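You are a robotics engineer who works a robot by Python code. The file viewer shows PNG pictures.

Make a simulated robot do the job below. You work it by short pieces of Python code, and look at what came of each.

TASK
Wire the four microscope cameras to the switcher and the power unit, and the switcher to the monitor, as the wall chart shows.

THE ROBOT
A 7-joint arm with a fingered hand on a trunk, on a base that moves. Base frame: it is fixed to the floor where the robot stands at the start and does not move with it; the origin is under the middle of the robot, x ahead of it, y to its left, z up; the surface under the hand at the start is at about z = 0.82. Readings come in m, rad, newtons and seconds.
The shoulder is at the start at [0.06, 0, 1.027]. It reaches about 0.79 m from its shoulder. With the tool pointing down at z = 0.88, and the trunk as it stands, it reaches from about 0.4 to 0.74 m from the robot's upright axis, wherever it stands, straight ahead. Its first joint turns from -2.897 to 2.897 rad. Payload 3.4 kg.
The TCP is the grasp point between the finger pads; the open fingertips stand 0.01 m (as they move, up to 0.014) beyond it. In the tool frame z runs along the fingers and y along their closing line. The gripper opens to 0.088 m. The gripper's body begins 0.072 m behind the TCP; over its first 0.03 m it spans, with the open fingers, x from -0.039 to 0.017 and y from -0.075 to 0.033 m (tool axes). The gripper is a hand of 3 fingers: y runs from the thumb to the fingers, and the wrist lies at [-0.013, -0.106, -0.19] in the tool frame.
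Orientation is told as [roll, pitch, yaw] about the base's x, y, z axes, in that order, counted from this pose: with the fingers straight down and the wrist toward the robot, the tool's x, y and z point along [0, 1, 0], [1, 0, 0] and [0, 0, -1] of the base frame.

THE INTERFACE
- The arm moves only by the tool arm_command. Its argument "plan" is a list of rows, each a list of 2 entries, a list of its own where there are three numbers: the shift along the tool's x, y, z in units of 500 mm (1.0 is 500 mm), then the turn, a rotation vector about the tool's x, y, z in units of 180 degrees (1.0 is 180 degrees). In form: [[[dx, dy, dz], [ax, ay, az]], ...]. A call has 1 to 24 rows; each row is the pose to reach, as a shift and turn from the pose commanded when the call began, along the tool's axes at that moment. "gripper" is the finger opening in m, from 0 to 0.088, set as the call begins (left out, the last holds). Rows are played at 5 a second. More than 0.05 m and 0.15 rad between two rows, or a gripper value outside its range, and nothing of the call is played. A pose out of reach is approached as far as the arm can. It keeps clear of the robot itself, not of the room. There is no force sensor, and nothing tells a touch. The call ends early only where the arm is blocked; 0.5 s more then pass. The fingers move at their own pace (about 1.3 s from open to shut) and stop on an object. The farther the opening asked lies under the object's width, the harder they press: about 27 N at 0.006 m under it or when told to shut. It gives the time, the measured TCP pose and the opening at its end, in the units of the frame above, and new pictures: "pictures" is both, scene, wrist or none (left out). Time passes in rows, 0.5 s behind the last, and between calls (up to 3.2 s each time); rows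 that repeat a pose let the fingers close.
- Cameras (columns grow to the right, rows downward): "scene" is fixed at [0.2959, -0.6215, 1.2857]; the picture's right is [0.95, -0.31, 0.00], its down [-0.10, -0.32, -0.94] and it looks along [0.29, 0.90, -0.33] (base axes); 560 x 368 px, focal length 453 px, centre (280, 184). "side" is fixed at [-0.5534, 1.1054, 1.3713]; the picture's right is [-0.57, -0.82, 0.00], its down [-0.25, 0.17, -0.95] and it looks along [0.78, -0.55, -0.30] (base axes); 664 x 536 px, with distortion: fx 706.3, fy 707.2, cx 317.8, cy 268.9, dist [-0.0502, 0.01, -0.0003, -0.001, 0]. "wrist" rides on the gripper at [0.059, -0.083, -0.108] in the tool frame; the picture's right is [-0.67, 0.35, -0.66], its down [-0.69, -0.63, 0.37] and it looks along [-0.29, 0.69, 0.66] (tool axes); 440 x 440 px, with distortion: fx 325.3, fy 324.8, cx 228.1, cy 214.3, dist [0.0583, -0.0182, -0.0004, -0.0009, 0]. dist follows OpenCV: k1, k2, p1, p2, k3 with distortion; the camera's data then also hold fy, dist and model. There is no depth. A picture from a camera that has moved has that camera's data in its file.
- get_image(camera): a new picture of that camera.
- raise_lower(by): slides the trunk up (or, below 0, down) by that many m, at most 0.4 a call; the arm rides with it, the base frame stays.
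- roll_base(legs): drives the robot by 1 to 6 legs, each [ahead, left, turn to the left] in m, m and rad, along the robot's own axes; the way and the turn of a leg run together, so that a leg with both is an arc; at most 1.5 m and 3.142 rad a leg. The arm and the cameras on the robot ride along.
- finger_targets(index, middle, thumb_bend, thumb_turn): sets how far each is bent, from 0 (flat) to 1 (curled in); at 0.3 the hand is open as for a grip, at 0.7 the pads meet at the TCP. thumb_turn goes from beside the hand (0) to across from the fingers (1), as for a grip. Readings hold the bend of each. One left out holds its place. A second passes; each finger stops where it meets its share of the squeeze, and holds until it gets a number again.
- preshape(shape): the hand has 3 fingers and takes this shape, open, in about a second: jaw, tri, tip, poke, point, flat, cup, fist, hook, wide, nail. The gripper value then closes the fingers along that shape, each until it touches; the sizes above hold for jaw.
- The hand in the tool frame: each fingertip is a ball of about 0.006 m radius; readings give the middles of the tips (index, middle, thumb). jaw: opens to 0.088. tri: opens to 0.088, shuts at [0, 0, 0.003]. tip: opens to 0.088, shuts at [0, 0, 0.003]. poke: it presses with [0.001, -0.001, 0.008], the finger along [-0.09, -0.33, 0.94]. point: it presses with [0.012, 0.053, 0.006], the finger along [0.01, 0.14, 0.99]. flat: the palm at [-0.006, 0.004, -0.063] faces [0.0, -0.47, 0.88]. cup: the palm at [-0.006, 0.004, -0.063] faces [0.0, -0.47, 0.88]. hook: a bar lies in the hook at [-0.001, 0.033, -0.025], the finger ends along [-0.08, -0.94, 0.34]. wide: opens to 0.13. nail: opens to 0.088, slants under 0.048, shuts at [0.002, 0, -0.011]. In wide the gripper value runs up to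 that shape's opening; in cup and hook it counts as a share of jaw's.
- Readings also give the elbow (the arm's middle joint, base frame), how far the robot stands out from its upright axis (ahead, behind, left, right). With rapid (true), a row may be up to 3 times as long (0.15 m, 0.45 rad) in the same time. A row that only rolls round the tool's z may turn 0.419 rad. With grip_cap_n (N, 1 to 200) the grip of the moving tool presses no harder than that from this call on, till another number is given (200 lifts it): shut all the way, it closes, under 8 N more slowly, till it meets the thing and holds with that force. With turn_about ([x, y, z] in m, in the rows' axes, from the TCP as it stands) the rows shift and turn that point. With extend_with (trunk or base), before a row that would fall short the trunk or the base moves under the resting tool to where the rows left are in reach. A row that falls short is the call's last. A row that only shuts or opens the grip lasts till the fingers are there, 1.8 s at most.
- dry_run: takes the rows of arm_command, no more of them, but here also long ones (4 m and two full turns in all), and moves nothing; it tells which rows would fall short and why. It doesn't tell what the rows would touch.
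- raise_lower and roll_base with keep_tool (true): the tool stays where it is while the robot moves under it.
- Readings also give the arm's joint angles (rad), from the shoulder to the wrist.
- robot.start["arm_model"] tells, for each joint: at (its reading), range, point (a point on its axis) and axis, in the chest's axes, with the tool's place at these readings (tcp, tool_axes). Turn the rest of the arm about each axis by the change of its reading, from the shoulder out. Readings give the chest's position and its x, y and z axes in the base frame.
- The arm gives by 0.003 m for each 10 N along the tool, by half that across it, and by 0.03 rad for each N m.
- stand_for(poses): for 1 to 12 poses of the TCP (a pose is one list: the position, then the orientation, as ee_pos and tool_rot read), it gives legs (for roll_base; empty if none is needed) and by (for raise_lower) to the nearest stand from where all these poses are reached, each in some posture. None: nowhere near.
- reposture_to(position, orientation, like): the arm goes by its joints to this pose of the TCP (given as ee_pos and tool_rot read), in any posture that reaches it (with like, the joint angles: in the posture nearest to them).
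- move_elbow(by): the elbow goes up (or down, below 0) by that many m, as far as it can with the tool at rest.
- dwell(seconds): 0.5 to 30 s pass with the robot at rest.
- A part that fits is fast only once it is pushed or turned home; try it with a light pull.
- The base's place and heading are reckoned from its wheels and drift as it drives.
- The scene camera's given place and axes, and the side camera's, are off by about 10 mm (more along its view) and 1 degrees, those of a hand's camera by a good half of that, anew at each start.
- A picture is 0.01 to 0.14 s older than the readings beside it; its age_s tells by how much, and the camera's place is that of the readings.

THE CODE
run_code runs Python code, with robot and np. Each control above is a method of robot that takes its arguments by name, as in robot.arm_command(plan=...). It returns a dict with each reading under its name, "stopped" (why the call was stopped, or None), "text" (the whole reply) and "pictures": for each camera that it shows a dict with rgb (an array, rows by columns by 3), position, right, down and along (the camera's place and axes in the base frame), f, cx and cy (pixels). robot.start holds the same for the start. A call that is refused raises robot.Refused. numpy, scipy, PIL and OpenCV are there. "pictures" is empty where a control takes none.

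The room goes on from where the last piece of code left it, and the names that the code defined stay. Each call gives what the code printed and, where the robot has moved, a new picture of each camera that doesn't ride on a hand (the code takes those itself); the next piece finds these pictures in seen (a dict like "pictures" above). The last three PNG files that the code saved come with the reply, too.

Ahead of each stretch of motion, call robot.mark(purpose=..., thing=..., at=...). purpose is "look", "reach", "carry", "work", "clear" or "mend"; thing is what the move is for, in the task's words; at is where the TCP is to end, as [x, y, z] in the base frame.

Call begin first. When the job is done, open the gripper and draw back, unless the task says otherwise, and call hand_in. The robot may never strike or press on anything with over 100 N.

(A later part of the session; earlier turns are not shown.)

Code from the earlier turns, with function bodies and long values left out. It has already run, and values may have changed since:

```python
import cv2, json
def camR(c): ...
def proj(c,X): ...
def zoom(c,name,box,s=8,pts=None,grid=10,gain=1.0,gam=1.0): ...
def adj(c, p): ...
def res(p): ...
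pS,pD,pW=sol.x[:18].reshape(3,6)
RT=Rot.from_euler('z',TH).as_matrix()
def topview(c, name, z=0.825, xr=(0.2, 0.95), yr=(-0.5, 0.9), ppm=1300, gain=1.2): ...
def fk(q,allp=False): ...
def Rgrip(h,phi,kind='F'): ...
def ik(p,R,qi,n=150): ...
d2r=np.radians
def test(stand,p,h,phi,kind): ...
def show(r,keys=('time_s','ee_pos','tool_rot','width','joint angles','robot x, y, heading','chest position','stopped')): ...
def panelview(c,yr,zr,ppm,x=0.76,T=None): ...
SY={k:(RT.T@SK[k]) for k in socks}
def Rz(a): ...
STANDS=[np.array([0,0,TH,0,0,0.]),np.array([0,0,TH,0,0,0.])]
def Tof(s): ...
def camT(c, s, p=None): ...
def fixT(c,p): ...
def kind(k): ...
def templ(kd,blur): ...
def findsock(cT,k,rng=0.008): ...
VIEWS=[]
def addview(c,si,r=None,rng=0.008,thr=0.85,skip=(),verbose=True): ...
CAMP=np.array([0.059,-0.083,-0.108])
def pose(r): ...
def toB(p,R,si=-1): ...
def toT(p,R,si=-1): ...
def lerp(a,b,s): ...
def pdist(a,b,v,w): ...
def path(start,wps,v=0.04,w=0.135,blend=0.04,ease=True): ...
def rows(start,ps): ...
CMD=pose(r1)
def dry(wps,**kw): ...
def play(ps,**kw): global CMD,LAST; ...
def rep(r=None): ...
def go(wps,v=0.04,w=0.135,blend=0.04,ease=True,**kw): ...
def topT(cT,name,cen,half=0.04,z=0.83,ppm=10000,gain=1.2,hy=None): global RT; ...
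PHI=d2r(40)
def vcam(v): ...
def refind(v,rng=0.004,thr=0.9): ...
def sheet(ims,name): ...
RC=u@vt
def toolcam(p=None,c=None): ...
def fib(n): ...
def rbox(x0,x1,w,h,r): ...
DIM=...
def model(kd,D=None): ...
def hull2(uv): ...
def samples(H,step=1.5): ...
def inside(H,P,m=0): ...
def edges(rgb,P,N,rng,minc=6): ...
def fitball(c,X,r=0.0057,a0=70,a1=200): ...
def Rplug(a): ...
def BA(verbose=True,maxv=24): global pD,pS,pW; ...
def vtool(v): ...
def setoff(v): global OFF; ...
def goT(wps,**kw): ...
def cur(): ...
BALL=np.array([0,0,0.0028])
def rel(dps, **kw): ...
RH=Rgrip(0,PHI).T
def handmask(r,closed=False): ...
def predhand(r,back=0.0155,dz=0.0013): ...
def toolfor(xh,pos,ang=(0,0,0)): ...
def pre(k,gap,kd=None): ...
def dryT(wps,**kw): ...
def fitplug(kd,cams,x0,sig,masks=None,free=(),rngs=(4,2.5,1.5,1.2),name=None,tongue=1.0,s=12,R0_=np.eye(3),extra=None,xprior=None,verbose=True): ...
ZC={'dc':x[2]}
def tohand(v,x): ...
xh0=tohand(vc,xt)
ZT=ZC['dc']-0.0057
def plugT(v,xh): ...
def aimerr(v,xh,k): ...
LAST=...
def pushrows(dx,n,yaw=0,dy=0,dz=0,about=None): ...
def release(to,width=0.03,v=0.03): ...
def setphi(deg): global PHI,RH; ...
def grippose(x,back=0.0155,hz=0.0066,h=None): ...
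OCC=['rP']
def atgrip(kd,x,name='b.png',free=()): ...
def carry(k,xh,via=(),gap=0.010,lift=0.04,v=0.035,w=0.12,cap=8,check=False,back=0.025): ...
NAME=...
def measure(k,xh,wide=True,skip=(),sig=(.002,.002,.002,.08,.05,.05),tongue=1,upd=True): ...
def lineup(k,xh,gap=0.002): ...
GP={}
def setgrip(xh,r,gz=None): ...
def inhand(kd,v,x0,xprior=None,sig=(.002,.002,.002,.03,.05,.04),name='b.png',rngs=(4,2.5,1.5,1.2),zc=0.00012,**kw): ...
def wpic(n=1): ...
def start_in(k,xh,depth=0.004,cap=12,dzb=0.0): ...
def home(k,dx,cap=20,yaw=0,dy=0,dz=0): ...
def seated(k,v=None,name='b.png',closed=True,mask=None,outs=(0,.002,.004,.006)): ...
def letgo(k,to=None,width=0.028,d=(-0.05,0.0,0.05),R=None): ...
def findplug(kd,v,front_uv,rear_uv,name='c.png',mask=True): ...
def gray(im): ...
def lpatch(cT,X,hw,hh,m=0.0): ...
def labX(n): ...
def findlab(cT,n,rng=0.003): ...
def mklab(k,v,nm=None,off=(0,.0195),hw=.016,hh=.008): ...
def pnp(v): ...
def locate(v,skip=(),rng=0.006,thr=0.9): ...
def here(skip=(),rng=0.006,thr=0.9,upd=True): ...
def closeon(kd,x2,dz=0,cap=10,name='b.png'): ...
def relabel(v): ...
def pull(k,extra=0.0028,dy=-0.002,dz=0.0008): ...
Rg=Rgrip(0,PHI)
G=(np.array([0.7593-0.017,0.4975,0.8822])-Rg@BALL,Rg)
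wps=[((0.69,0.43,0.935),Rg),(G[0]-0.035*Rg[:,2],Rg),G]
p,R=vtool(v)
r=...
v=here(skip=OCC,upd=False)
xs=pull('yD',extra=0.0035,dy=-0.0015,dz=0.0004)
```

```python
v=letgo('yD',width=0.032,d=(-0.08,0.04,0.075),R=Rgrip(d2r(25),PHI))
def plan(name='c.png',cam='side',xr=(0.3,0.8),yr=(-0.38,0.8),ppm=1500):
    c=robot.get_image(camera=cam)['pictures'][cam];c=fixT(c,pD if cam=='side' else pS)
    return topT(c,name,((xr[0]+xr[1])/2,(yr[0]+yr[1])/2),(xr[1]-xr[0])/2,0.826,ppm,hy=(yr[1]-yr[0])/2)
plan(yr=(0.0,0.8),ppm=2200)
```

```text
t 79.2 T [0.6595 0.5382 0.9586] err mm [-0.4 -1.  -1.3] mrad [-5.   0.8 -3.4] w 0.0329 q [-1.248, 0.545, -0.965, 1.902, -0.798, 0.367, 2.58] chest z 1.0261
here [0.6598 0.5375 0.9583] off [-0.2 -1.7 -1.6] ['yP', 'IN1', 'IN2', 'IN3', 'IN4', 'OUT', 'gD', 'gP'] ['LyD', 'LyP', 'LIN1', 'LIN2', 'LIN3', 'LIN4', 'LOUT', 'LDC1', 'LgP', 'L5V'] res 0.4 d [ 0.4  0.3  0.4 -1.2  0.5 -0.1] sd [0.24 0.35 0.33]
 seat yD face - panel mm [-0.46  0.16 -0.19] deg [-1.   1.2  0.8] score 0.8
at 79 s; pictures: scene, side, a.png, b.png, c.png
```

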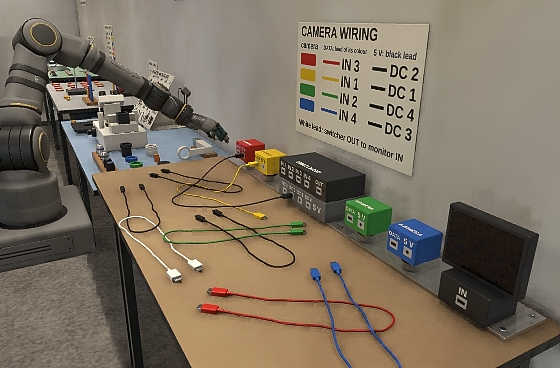

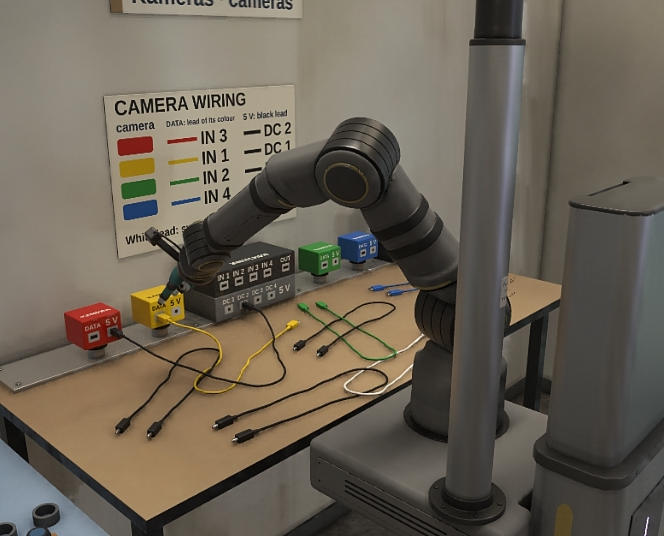

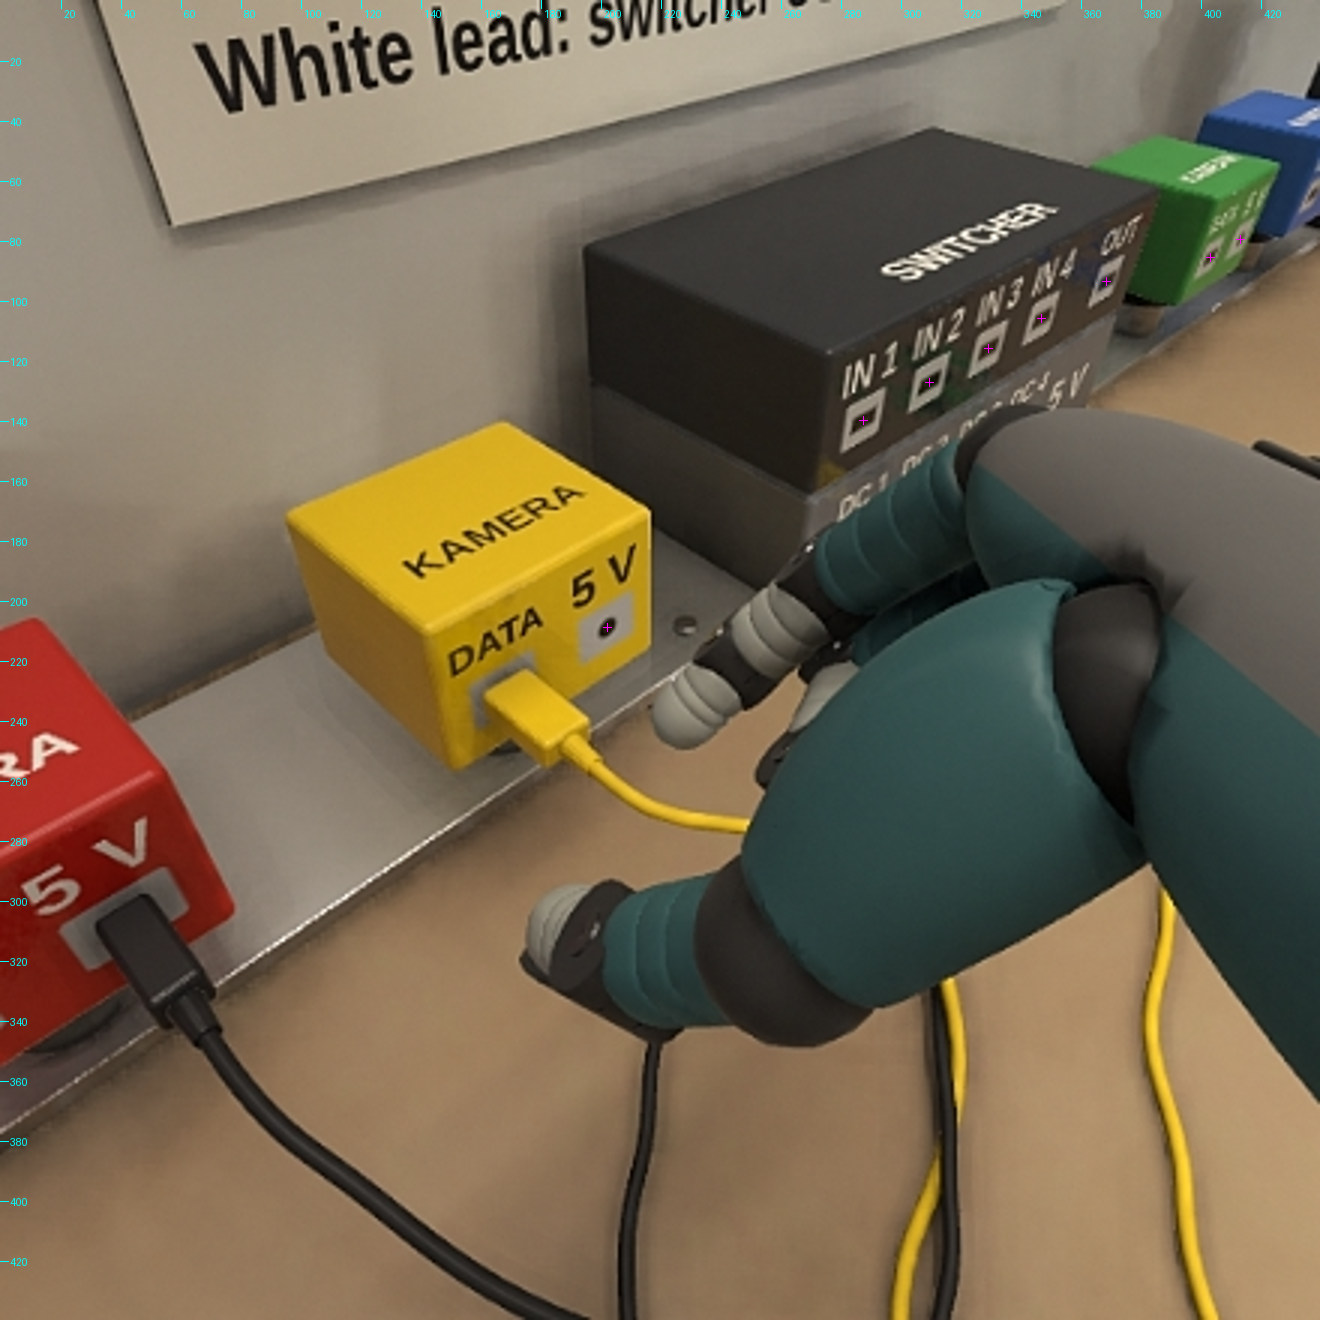

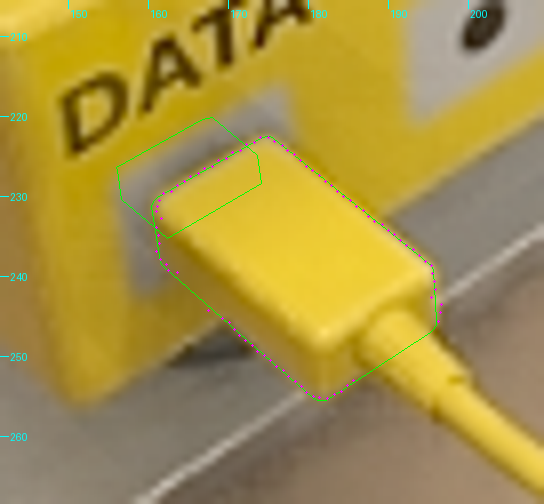

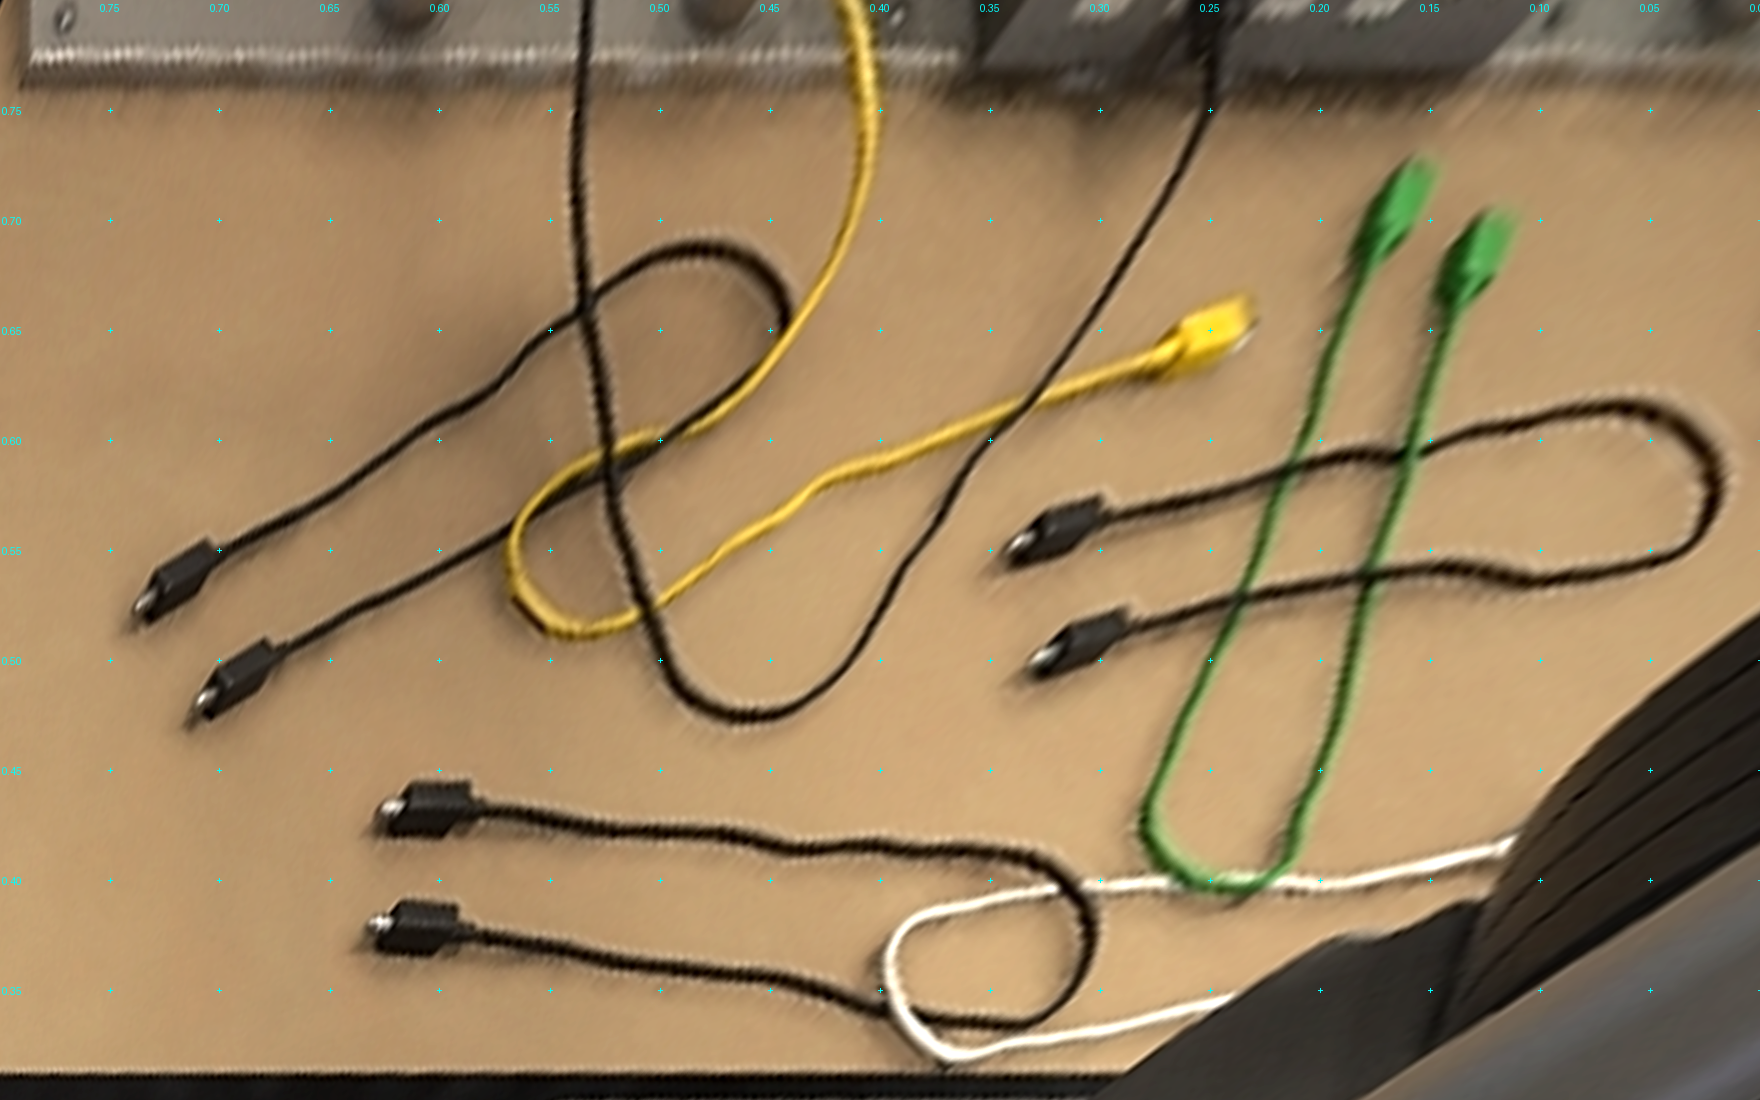

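```python
def fixcams():
    return [fixT(robot.get_image(camera='side')['pictures']['side'],pD),fixT(robot.get_image(camera='scene')['pictures']['scene'],pS)]
def findfixed(kd,xy,h,use=(0,),name='c.png'):
    cs=fixcams();return fitplug(kd,[cs[i] for i in use],[xy[0],xy[1],ZC[kd],d2r(h),0,0],[.005,.005,.0002,.2,.002,.002],name=name,rngs=(2.5,2,1.5,1.2),tongue=0.3)[0]
xA1=findfixed('dc',(0.532,0.729),120);xA2=findfixed('dc',(0.49,0.70),120,name=None)
G=grippose(xA1,0.016,0.0078)
H=(G[0]+[0,0,0.035]-0.012*G[1][:,2],G[1])
wps=[((0.60,0.65,0.94),Rgrip(d2r(80),PHI)),H];dryT(wps+[G])
robot.mark(purpose='reach',thing='black lead for the yellow camera',at=toB(*G)[0].tolist())
r=goT(wps,gripper=0.03)
v=here(skip=OCC)
xA1,_=fitplug('dc',[vcam(v)],xA1,[.004,.004,.0002,.15,.002,.002],[handmask(r)],name='b.png',rngs=(7,5,3,1.5,1.2))
zoom(v['c'],'a.png',(0,0,440,440),2.5,grid=20)
```

```text
plug [0.5272 0.7317 0.8264] deg [122.4  -0.   -0. ] {} sd [0.55 0.45 0.2 ] [1.3 0.1 0.1] n 43 med px 0.07
plug [0.4834 0.7043 0.8264] deg [120.7  -0.    0. ] {} sd [0.59 0.54 0.2 ] [1.3 0.1 0.1] n 43 med px 0.11
15 every row is in reach
fingertips at the last pose, as now bent (base frame): [[0.411, 0.822, 0.83], [0.416, 0.78, 0.857], [0.378, 0.792, 0.831]]
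t 82.5 T [0.541  0.7108 0.8757] err mm [-0.2 -0.7 -0.4] mrad [-1.4  8.3 -1.6] w 0.031 q [-1.065, 0.867, -0.929, 1.836, -1.223, -1.21, 1.997] chest z 1.0259
here [0.5389 0.7096 0.8756] off [-2.3 -1.9 -0.5] [] [] res 0 d [0. 0. 0. 0. 0. 0.] sd [0.8 0.8 0.8]
plug [0.528  0.7316 0.8264] deg [137.1   0.    0. ] {} sd [0.16 0.22 0.2 ] [1.6 0.1 0.1] n 33 med px 0.16
at 82 s; pictures: scene, side, c.png, b.png, a.png
```

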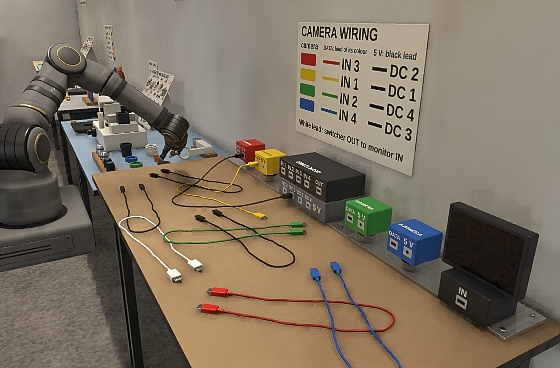

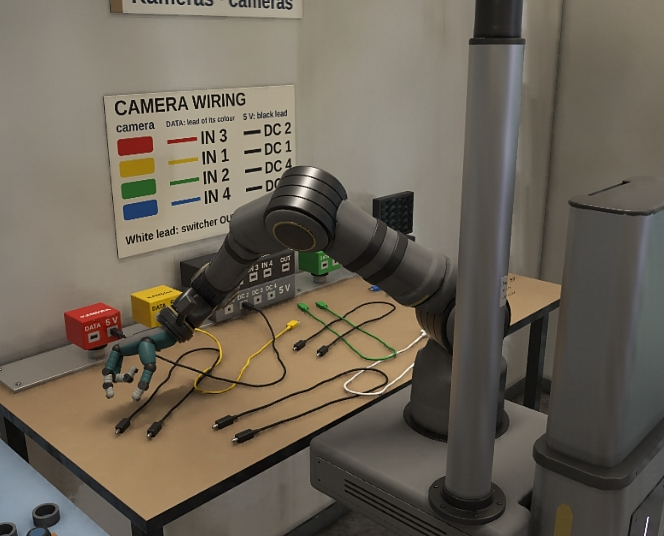

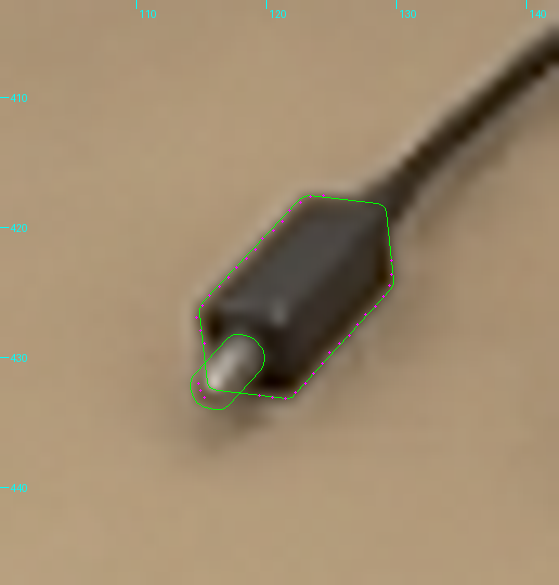

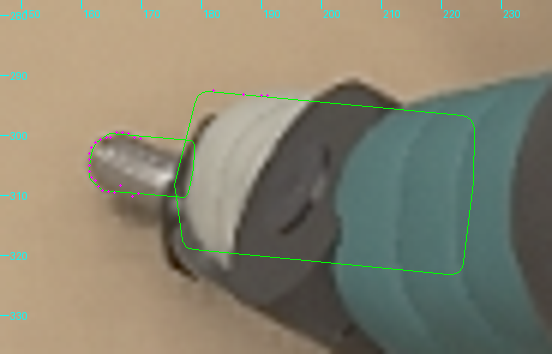

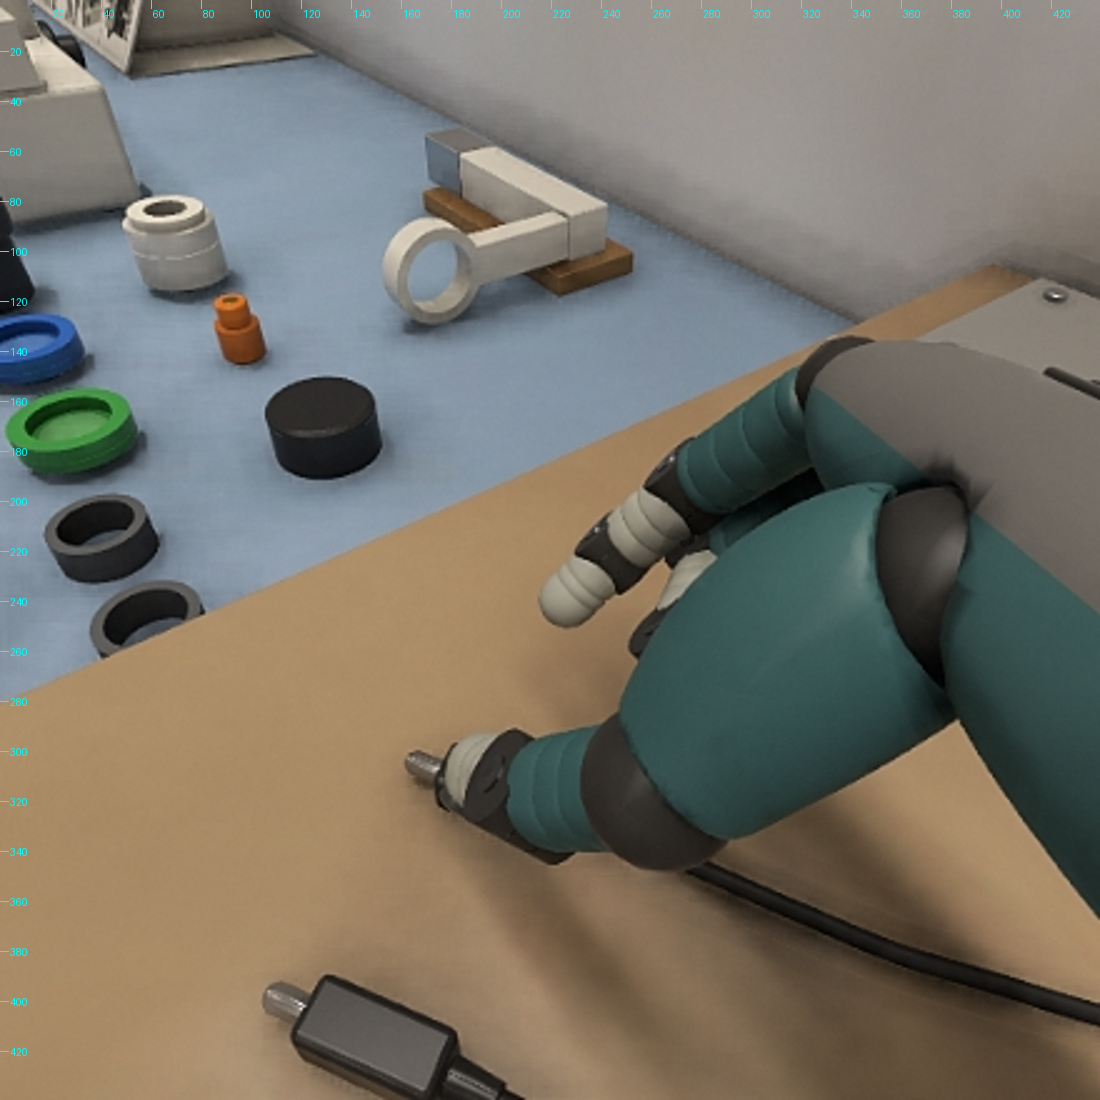

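```python
xA1=np.r_[.5276,.7316,ZC['dc'],d2r(122.4),0,0]
OFF=(np.array([-.0015,-.0016,-.0006]),np.eye(3))
G=grippose(xA1,0.016,0.0072)
r=goT([G],v=0.022)
def atgrip(kd,x,name='b.png',free=()):
    v=here(skip=OCC)
    x2,_=fitplug(kd,[vcam(v)],x[:6],[.003,.003,.0002,.1,.002,.002],[handmask(LAST)],name=name,free=free,rngs=(7,5,3,1.5,1.2))
    p,R=vtool(v);B=p+np.array(LAST['fingertips'])[[0,2]]@R.T
    print('balls in plug frame',((B-x2[:3])@Rplug(x2[3:6])*1e3).round(1).tolist(),'height',((B[:,2]-ZT)*1e3).round(1))
    x3,_=fitplug(kd,[vcam(v)],x2[:6],[.003,.003,.003,.1,.002,.002],[handmask(LAST)],rngs=(1.5,1.2),verbose=False);print(' z by size - rest z, mm',round((x3[2]-ZC[kd])*1e3,2))
    return x2
x2=atgrip('dc',xA1)
```

```text
t 83.8 T [0.5367 0.718  0.8299] err mm [-2.  -0.1 -0.7] mrad [-1.1 -2.  -1.1] w 0.031 q [-1.025, 0.96, -0.838, 1.822, -1.122, -1.182, 1.906] chest z 1.0259
here [0.5372 0.7168 0.8285] off [-1.4 -1.3 -2.1] [] [] res 0 d [0. 0. 0. 0. 0. 0.] sd [0.8 0.8 0.8]
plug [0.5272 0.73   0.8263] deg [121.8   0.   -0. ] {} sd [0.07 0.13 0.17] [0.2 0.1 0.1] n 169 med px 0.13
balls in plug frame [[-14.7, -22.6, 0.2], [-15.1, 19.6, 0.2]] height [5.8 5.7]
 z by size - rest z, mm -0.56
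at 84 s; pictures: scene, side, b.png
```

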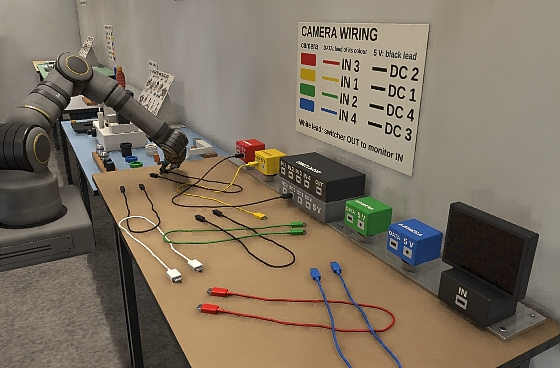

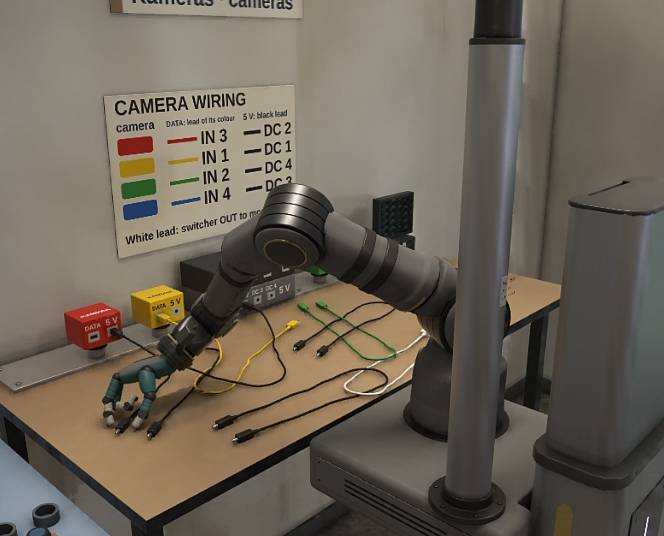

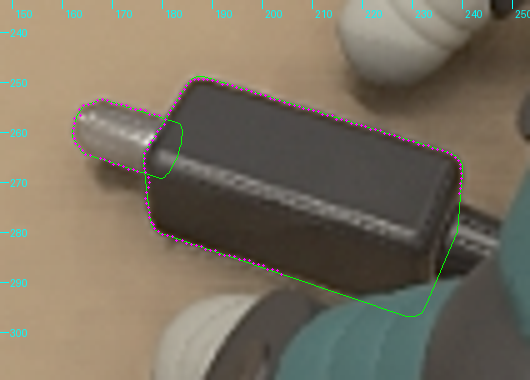

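```python
def est3(v):
    r=v['r'];a=toT(*pose(r),v['s'])
    c=camT(v['c'],STANDS[v['s']],np.zeros(6));R=camR(c).T@RC;b=(c['position']-R@CAMP,R)
    p,R=fk(np.array(r['joint angles']));A=np.array(r['chest axes']).T;f=toT(np.array(r['chest position'])+A@p,A@R,v['s'])
    return a,b,f
E=[];seenr=set()
for v in VIEWS[2:]:
    if len(v['o'])+len(v.get('l',{}))>=6 and v['r']['time_s'] not in seenr:
        seenr.add(v['r']['time_s']);t=vtool(v);E.append(np.concatenate([(e[0]-t[0])*1e3 for e in est3(v)]))
E=np.array(E);print(len(E));print(E.mean(0).reshape(3,3));print(E.std(0).reshape(3,3))
print(((E[:,0:3]+E[:,3:6])/2).std(0),((E[:,0:3]+E[:,3:6]+E[:,6:9])/3).std(0))
print([e[0] for e in est3(VIEWS[-1])])
```

```text
18
[[ 0.0171  0.811   0.7161]
 [-0.2442  0.0073  0.0591]
 [ 0.7817  0.5735  1.2626]]
[[0.8213 0.4983 0.5937]
 [0.4451 0.4276 0.4811]
 [0.6843 0.9591 0.589 ]]
[0.4849 0.358  0.39  ] [0.4653 0.4054 0.3806]
[array([0.5367, 0.718 , 0.8299]), array([0.5372, 0.7168, 0.8285]), array([0.5376, 0.7179, 0.8289])]
at 84 s; pictures: none, as the robot has not moved
```

```python
NOISE=np.array([.0015,.0015,.0015,.0005,.0005,.0005])
xh=closeon('dc',x2,dz=0.0003,name='c.png')
GP['z']=0.5*(GP['z']+0.0034)
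OFF=(np.array([-.0005,-.0021,-.001]),np.eye(3))
via=[((0.60,0.65,0.915),Rgrip(d2r(75),PHI)),((0.67,0.52,0.93),Rgrip(d2r(20),PHI))]
carry('yP',xh,via,check=True,lift=0.05)
r=carry('yP',xh,via,lift=0.05,cap=10,back=0.015)
xh=measure('yP',xh)
```

```text
t 85.8 T [0.5372 0.7184 0.8303] err mm [-1.4  0.3 -0.6] mrad [-2.2 -0.3 -1.1] w 0.0101 q [-1.023, 0.96, -0.838, 1.819, -1.124, -1.182, 1.909] chest z 1.0259
[[0.0013, 0.0087, 0.0031], [-0.0075, -0.003, -0.0451], [0.001, -0.0108, 0.0018]] [3.2 0.  2.2]
here [0.5383 0.7158 0.8308] off [-1.4 -1.3 -2.1] [] [] res 0 d [0. 0. 0. 0. 0. 0.] sd [0.8 0.8 0.8]
plug [0.5282 0.7299 0.8264] deg [124.2  -0.3   0.4] {} sd [0.07 0.13 0.15] [0.5 0.5 1.2] n 109 med px 0.16
 in hand [ 0.0099 -0.0009  0.0149] [ 1.8 -0.5  0.3] balls [[-14.5, -9.1, 3.1], [-15.0, 10.4, 3.8]] {'g': array([-0.0148,  0.    ,  0.0035]), 'z': np.float64(0.0024655660728282857)}
20 every row is in reach
fingertips at the last pose, as now bent (base frame): [[0.631, 0.579, 0.886], [0.592, 0.585, 0.916], [0.627, 0.598, 0.886]]
t 90.3 T [0.7233 0.4596 0.8881] err mm [-0.7 -1.   0.3] mrad [-0.4  2.3  0.3] w 0.0102 q [-0.885, 0.988, -0.831, 1.438, -0.379, 0.661, 2.567] chest z 1.0256
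[[0.0013, 0.0087, 0.0031], [-0.0071, -0.0022, -0.0486], [0.0013, -0.0108, 0.0025]] [1.2 0.  1.3]
here [0.7242 0.4583 0.8874] off [ 0.2 -2.3 -0.5] ['yP', 'IN1', 'IN2', 'IN3', 'DC1'] ['LyD', 'LyP', 'LIN1', 'LIN2', 'LDC1'] res 0.27 d [ 0.8  1.3  0.   0.4 -0.3  0.3] sd [0.2  0.17 0.19]
plug [ 0.0111 -0.0002  0.0147] deg [-0.3 -3.4  1.6] {} sd [0.09 0.12 0.15] [0.5 0.6 1.5] n 112 med px 0.12
 balls in plug [[-14.8, -8.9, 3.2], [-15.3, 10.6, 3.1]] priors mm [ 0.84 -0.19]
 tip - socket mm [-8.61 -1.22  1.87] plug deg [-1.9 -2.9  1.3]
at 91 s; pictures: scene, side, c.png, b.png, a.png
```

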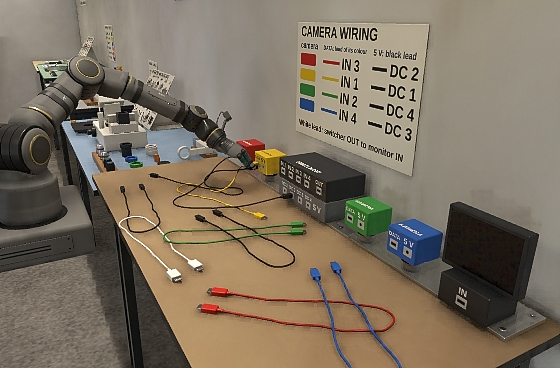

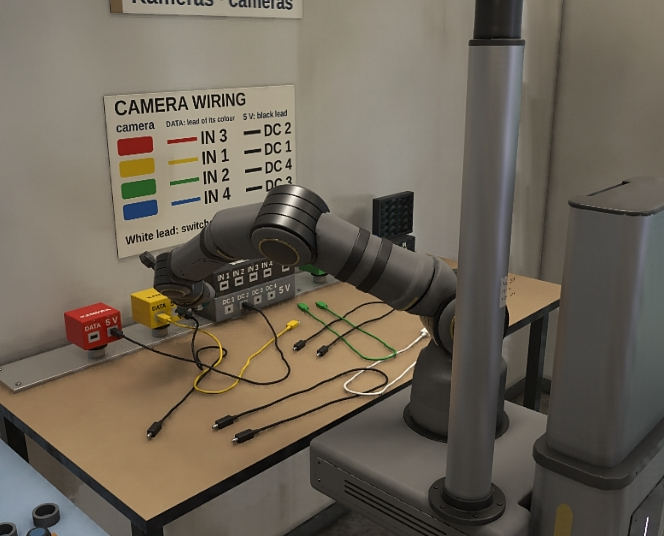

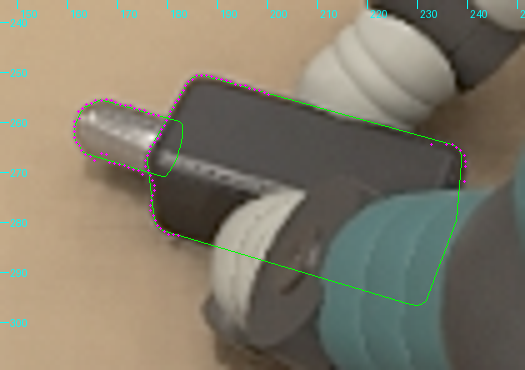

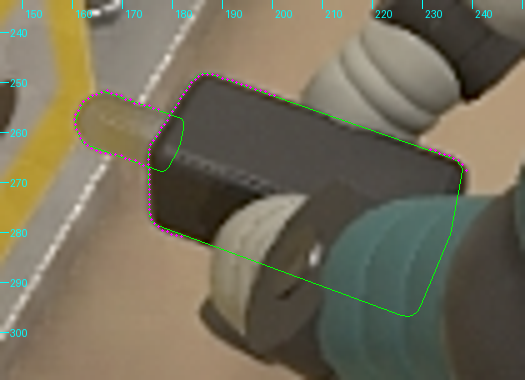

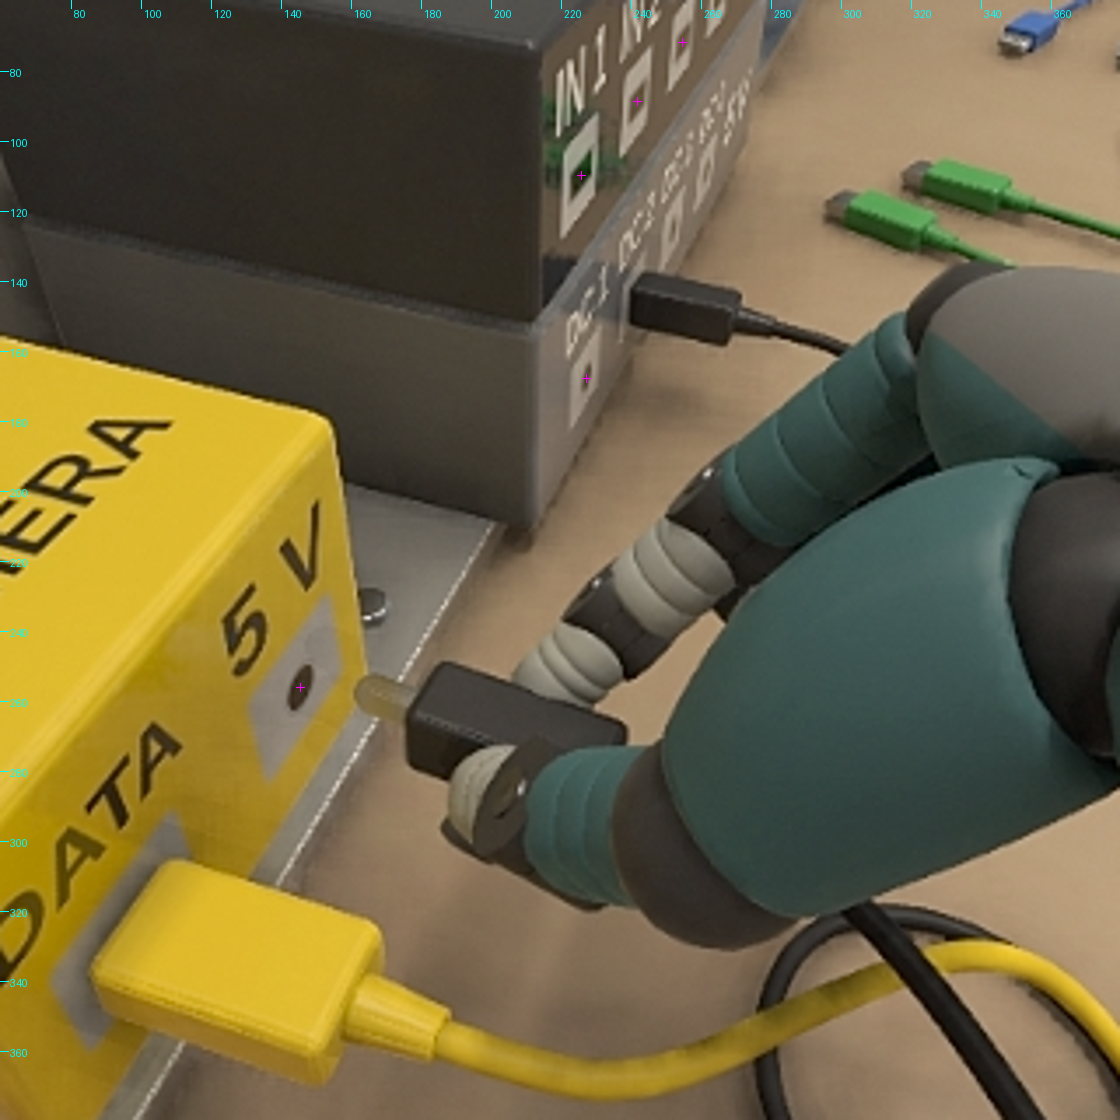

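```python
def vat(t): return [v for v in VIEWS if abs(v['r']['time_s']-t)<0.01][-1]
REF=vat(61.3)
def fshift(c,ref=None):
    ref=ref or REF;out=[]
    for b in((212,216,250,250),(188,276,222,308)):
        T=ref['c']['rgb'][b[1]:b[3],b[0]:b[2]].astype(np.float32);m_=14
        I=c['rgb'][b[1]-m_:b[3]+m_,b[0]-m_:b[2]+m_].astype(np.float32)
        if b[0]>200:
            M=np.zeros(T.shape[:2],np.float32);cv2.line(M,(2,33),(37,2),1,20)
        else: M=np.zeros(T.shape[:2],np.float32);cv2.circle(M,(16,14),15,1,-1)
        best=cv2.matchTemplate(I.mean(2),T.mean(2),cv2.TM_CCOEFF_NORMED,mask=M);i,j=np.unravel_index(np.nanargmax(best),best.shape)
        i=np.clip(i,1,2*m_-1);j=np.clip(j,1,2*m_-1);m=best
        di=(m[i-1,j]-m[i+1,j])/(2*(m[i-1,j]-2*m[i,j]+m[i+1,j]));dj=(m[i,j-1]-m[i,j+1])/(2*(m[i,j-1]-2*m[i,j]+m[i,j+1]))
        out.append((j+dj-m_,i+di-m_,m[i,j]))
    return np.array(out)
def fxy(c):
    s=fshift(c);ct=toolcam();out=[]
    for (du,dv,q),X,gain in zip(s,(np.array([.0007,.0086,.0036]),np.array([.0007,-.0118,.002])),(1.12,1.0)):
        u=proj(ct,X)[0];J=np.c_[proj(ct,X+[.001,0,0])[0]-u,proj(ct,X+[0,.001,0])[0]-u];out.append(X[:2]+gain*np.linalg.solve(J,[du,dv])*1e-3)
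    return np.array(out),s[:,2]
for t,kd in((11.0,'dc'),(13.0,'dc'),(21.5,'dc'),(33.7,'usb'),(47.2,'usb'),(57.2,'dc'),(60.2,'dc'),(61.3,'dc'),(85.8,'dc'),(90.3,'dc')):
    v=vat(t);f,q=fxy(v['c']);ft=np.array(v['r']['fingertips'])[[0,2]]
    rh=Rgrip(0,d2r(40 if t<30 else 45 if t<50 else 42)).T
    x0={11.0:xh0,13.0:xh0,21.5:np.r_[.0125,-.0037,.0136,.06,-.03,.04],33.7:np.r_[.0083,.0031,.0157,-.12,0,0],47.2:np.r_[.0107,-.0001,.0145,.02,-.09,.01],57.2:np.r_[.0121,-.0016,.015,-.02,0,0],60.2:np.r_[.013,-.0018,.0137,0,-.05,.02],61.3:np.r_[.0132,-.0019,.0135,.02,-.06,.04],85.8:np.r_[.0099,-.0009,.0149,.03,0,0],90.3:xh}[t]
    x,_=fitplug(kd,[toolcam(c=v['c'])],x0,(.004,.004,.004,.05,.05,.05),[handmask(v['r'],True)],R0_=rh,rngs=(3,1.5,1.2),verbose=False)
    yg=(x[:3]+rh@Rplug(x[3:6])@[-.0155,0,.0015])[1]
    print(t,kd,'image tips',(f*1e3).round(1).tolist(),q.round(2),'ymid img %.2f read %.2f size %.2f'%(f[:,1].mean()*1e3,ft[:,1].mean()*1e3,yg*1e3),np.degrees(x[3:]).round(1))
```

```text
11.0 dc image tips [[0.2, 7.2], [-1.2, -9.8]] [0.95 0.94] ymid img -1.29 read -2.10 size -2.29 [ 6.3  0.8 -0.9]
13.0 dc image tips [[0.1, 7.3], [-0.9, -9.4]] [0.96 0.94] ymid img -1.06 read -2.30 size -3.35 [ 5.5  0.9 -2. ]
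21.5 dc image tips [[0.2, 6.7], [0.2, -11.5]] [0.95 0.98] ymid img -2.40 read -2.65 size -3.23 [ 3.1 -1.4  2.2]
33.7 usb image tips [[-0.3, 14.7], [-0.6, -11.6]] [0.89 0.94] ymid img 1.57 read 1.20 size 0.31 [-7.7  0.3 -1.1]
47.2 usb image tips [[-0.1, 14.0], [0.4, -11.4]] [0.92 0.97] ymid img 1.27 read -0.15 size 0.68 [ 1.8 -5.5  1. ]
57.2 dc image tips [[0.6, 5.4], [0.9, -11.6]] [0.91 0.92] ymid img -3.09 read -1.50 size -1.48 [-1.  -0.   1.1]
60.2 dc image tips [[0.6, 8.6], [0.7, -11.8]] [0.97 0.99] ymid img -1.61 read -1.75 size -2.32 [-0.3 -2.3  0.6]
61.3 dc image tips [[0.7, 8.6], [0.7, -11.8]] [1. 1.] ymid img -1.60 read -1.40 size -2.33 [ 0.2 -2.9  1.6]
85.8 dc image tips [[-0.2, 10.0], [-0.6, -11.9]] [0.92 0.9 ] ymid img -0.95 read -1.05 size -1.82 [ 1.1 -0.3 -1.1]
90.3 dc image tips [[-0.3, 10.1], [0.1, -11.5]] [0.94 0.95] ymid img -0.68 read -1.05 size -1.96 [-0.8 -3.   1.5]
at 91 s; pictures: none, as the robot has not moved
```

```python
def inhand(kd,v,x0,xprior=None,sig=(.002,.002,.002,.03,.05,.04),name='b.png',rngs=(4,2.5,1.5,1.2),**kw):
    c=toolcam(c=v['c']);ft=np.array(v['r']['fingertips']);m=(ft[0]+ft[2])/2;f,q=fxy(v['c']);yi=f[:,1].mean()-0.0002;yr=m[1]
    if q.min()>0.85: m[1]=(yi+yr)/2
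    def ex(x): return np.array([((m-x[:3])@(RH@Rplug(x[3:6])))[1]/0.00015])
    x=fitplug(kd,[c],x0,sig,[handmask(v['r'],True)],name=name,R0_=RH,extra=ex,xprior=xprior,rngs=rngs,**kw)[0]
    print(' balls in plug',((ft[[0,2]]-x[:3])@(RH@Rplug(x[3:6]))*1e3).round(1).tolist(),'y img %.2f read %.2f'%(yi*1e3,yr*1e3),q.round(2),'prior res',(ex(x)*.15).round(2));return x
def insert1(k,xh):
    xh=measure(k,xh);xh=lineup(k,xh)
    e=aimerr(VIEWS[-1],xh,k)
    if np.hypot(e[1],e[2])<0.003: xh=start_in(k,xh)
    return xh
xh=insert1('yP',xh)
```

```text
here [0.7241 0.4583 0.8874] off [ 0.1 -2.3 -0.4] ['yP', 'IN1', 'IN2', 'IN3', 'DC1'] ['LyD', 'LyP', 'LIN1', 'LIN2', 'LDC1'] res 0.25 d [ 0.9  1.1  0.   0.4 -0.4  0.3] sd [0.2  0.17 0.19]
plug [ 0.0112 -0.0013  0.0137] deg [ 1.2 -3.8  2.6] {} sd [0.1  0.16 0.23] [0.5 0.6 1.5] n 116 med px 0.13
 balls in plug [[-14.5, -9.6, 2.7], [-14.5, 10.0, 2.2]] y img -0.54 read -1.05 [0.94 0.95] prior res [-0.06]
 tip - socket mm [-9.21  0.12  2.8 ] plug deg [-0.4 -3.2  2.3]
t 96.8 T [0.7311 0.4593 0.887 ] err mm [-0.3 -1.2  0.4] mrad [-1.4 -0.2 -0.1] w 0.0102 q [-0.833, 1.016, -0.794, 1.344, -0.374, 0.74, 2.489] chest z 1.0256
[[0.0004, 0.009, 0.0032], [-0.0071, -0.0022, -0.0486], [0.0011, -0.0096, 0.0015]]
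here [0.7311 0.4589 0.8853] off [-0.2 -1.6 -1.3] ['IN1', 'IN2', 'DC1'] ['LyD', 'LyP', 'LIN1'] res 0.26 d [ 0.1  2.2 -0.5  1.4  0.3  0.6] sd [0.23 0.18 0.24]
plug [ 0.0118 -0.0009  0.0134] deg [ 1.4 -4.5  3.9] {} sd [0.1  0.16 0.23] [0.5 0.6 1.5] n 116 med px 0.14
 balls in plug [[-15.4, -9.4, 1.8], [-15.5, 9.3, 2.3]] y img -0.25 read -0.30 [0.96 0.94] prior res [-0.08]
 tip - socket mm [-2.15  0.37 -0.13] plug deg [ 0.2 -0.6  1.3]
 tip - socket mm [-2.15  0.37 -0.13] plug deg [ 0.2 -0.6  1.3]
 tip - socket mm [-2.15  0.37 -0.13] plug deg [ 0.2 -0.6  1.3]
t 100.9 T [0.7355 0.4597 0.8856] err mm [-2.  -0.4 -1.1] mrad [-2.3  1.8  1.8] w 0.0105 q [-0.812, 1.03, -0.785, 1.309, -0.367, 0.75, 2.477] chest z 1.0256
[[0.0004, 0.009, 0.0032], [-0.0071, -0.0022, -0.0486], [-0.0001, -0.0096, 0.0017]]
here [0.736  0.4578 0.8854] off [-0.2 -1.6 -1.3] ['IN1'] ['LyD', 'LyP', 'LIN1'] res 0.34 d [-1.   0.3 -0.1  0.1  0.3  0.6] sd [0.21 0.2  0.24]
plug [ 0.0109 -0.0011  0.0132] deg [ 2.3 -4.7  4.7] {} sd [0.16 0.22 0.27] [0.7 1.  1.7] n 75 med px 0.14
 balls in plug [[-14.8, -9.3, 2.3], [-15.4, 9.3, 1.7]] y img -0.21 read -0.30 [0.96 0.94] prior res [-0.04]
 tip - socket mm [ 1.96 -0.4  -0.42] plug deg [ 1.  -0.7  2.1]
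at 101 s; pictures: scene, side, b.png, a.png
```

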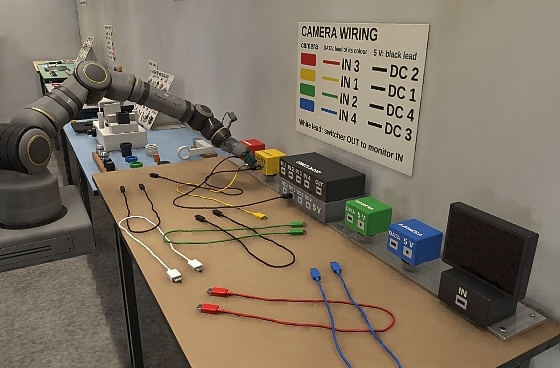

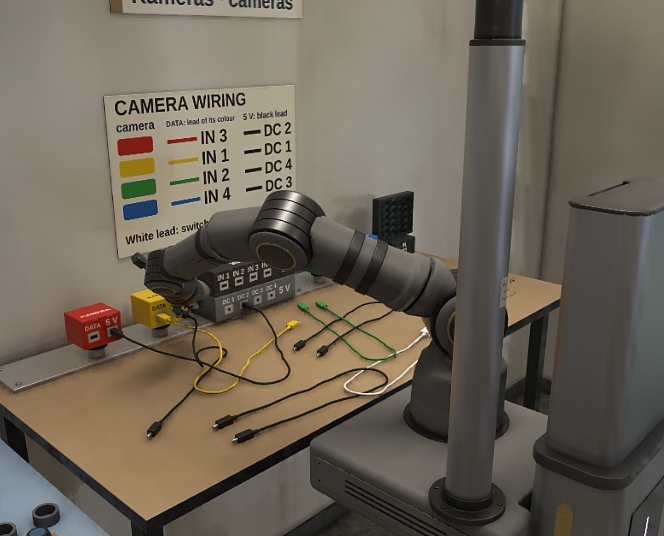

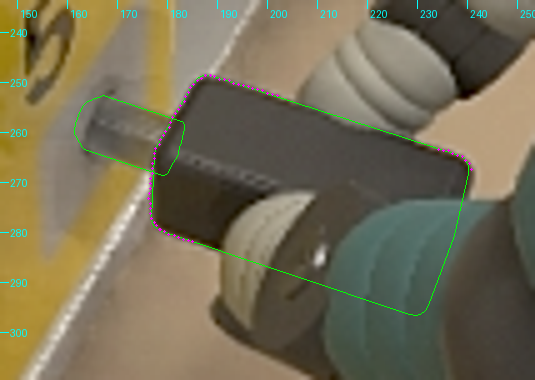

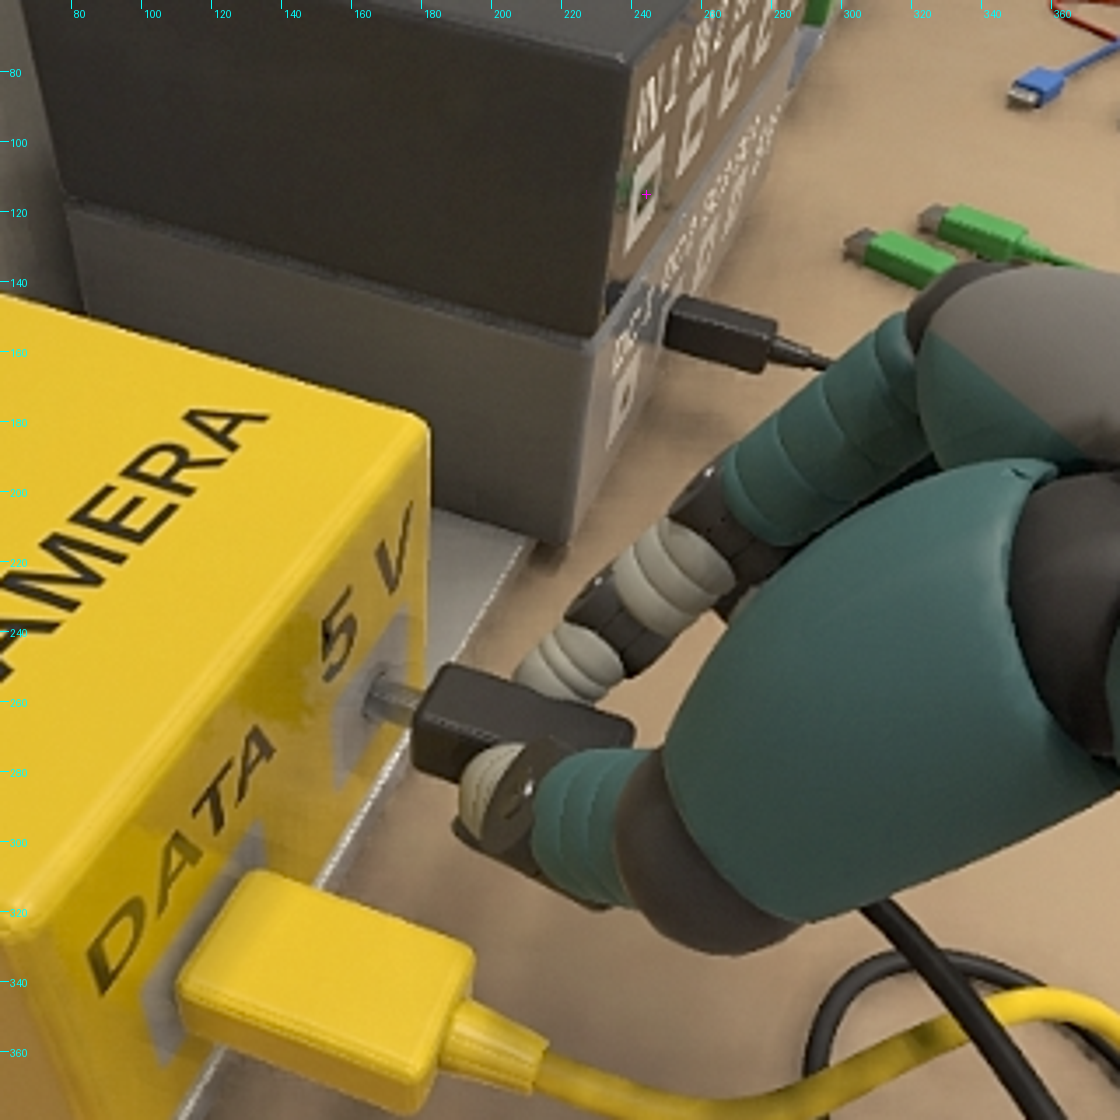

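```python
def pushrows(dx,n,yaw=0,dy=0,dz=0,about=None):
    Rr,t=Tof(STANDS[-1]);pv=CMD[0]+CMD[1]@xh[:3] if about is None else about;out=[]
    for s in np.linspace(0,1,n+1)[1:]:
        Q=Rz(yaw*s);u=min(1,s*1.4);out.append((pv+Q@(CMD[0]-pv)+Rr@np.array([dx*s,dy*u,dz*u]),Q@CMD[1]))
    return out
def finish(k,xh,dy=0.002,dz=-0.0005,extra=0.0053,yaw=0):
    e=aimerr(VIEWS[-1],xh,k);assert e[0]>0.001,'not entered'
    xs=home(k,DIM[kind(k)]['tl']-e[0]+extra,dy=dy,dz=dz,cap=25,yaw=yaw)
    if xs[0]-0.76>-0.0003: xs=pull(k,extra=0.0033,dy=-dy,dz=-dz);print('PULLED')
    return xs
xs=finish('yP',xh,dy=0.0022)
```

```text
tip - socket mm [ 1.96 -0.4  -0.42] plug deg [ 1.  -0.7  2.1]
t 102.2 T [0.7431 0.4583 0.8879] err mm [-7.  -4.   1.7] mrad [-2.2  4.8 -7.3] w 0.0074 q [-0.773, 1.058, -0.77, 1.234, -0.354, 0.789, 2.456] chest z 1.0261
[[0.0004, 0.009, 0.0032], [-0.0071, -0.0022, -0.0486], [-0.0047, -0.0077, 0.0009]]
here [0.7436 0.4573 0.8872] off [-0.2 -1.6 -1.3] ['IN1'] ['LyD', 'LIN1'] res 0.17 d [ 0.6  1.1  0.2  0.1  0.  -0.6] sd [0.21 0.22 0.24]
 seat yP face - panel mm [-5.24 -1.22  0.82] deg [-3.2  2.5 -2.6] score 0.66
at 102 s; pictures: scene, side, a.png, b.png
```

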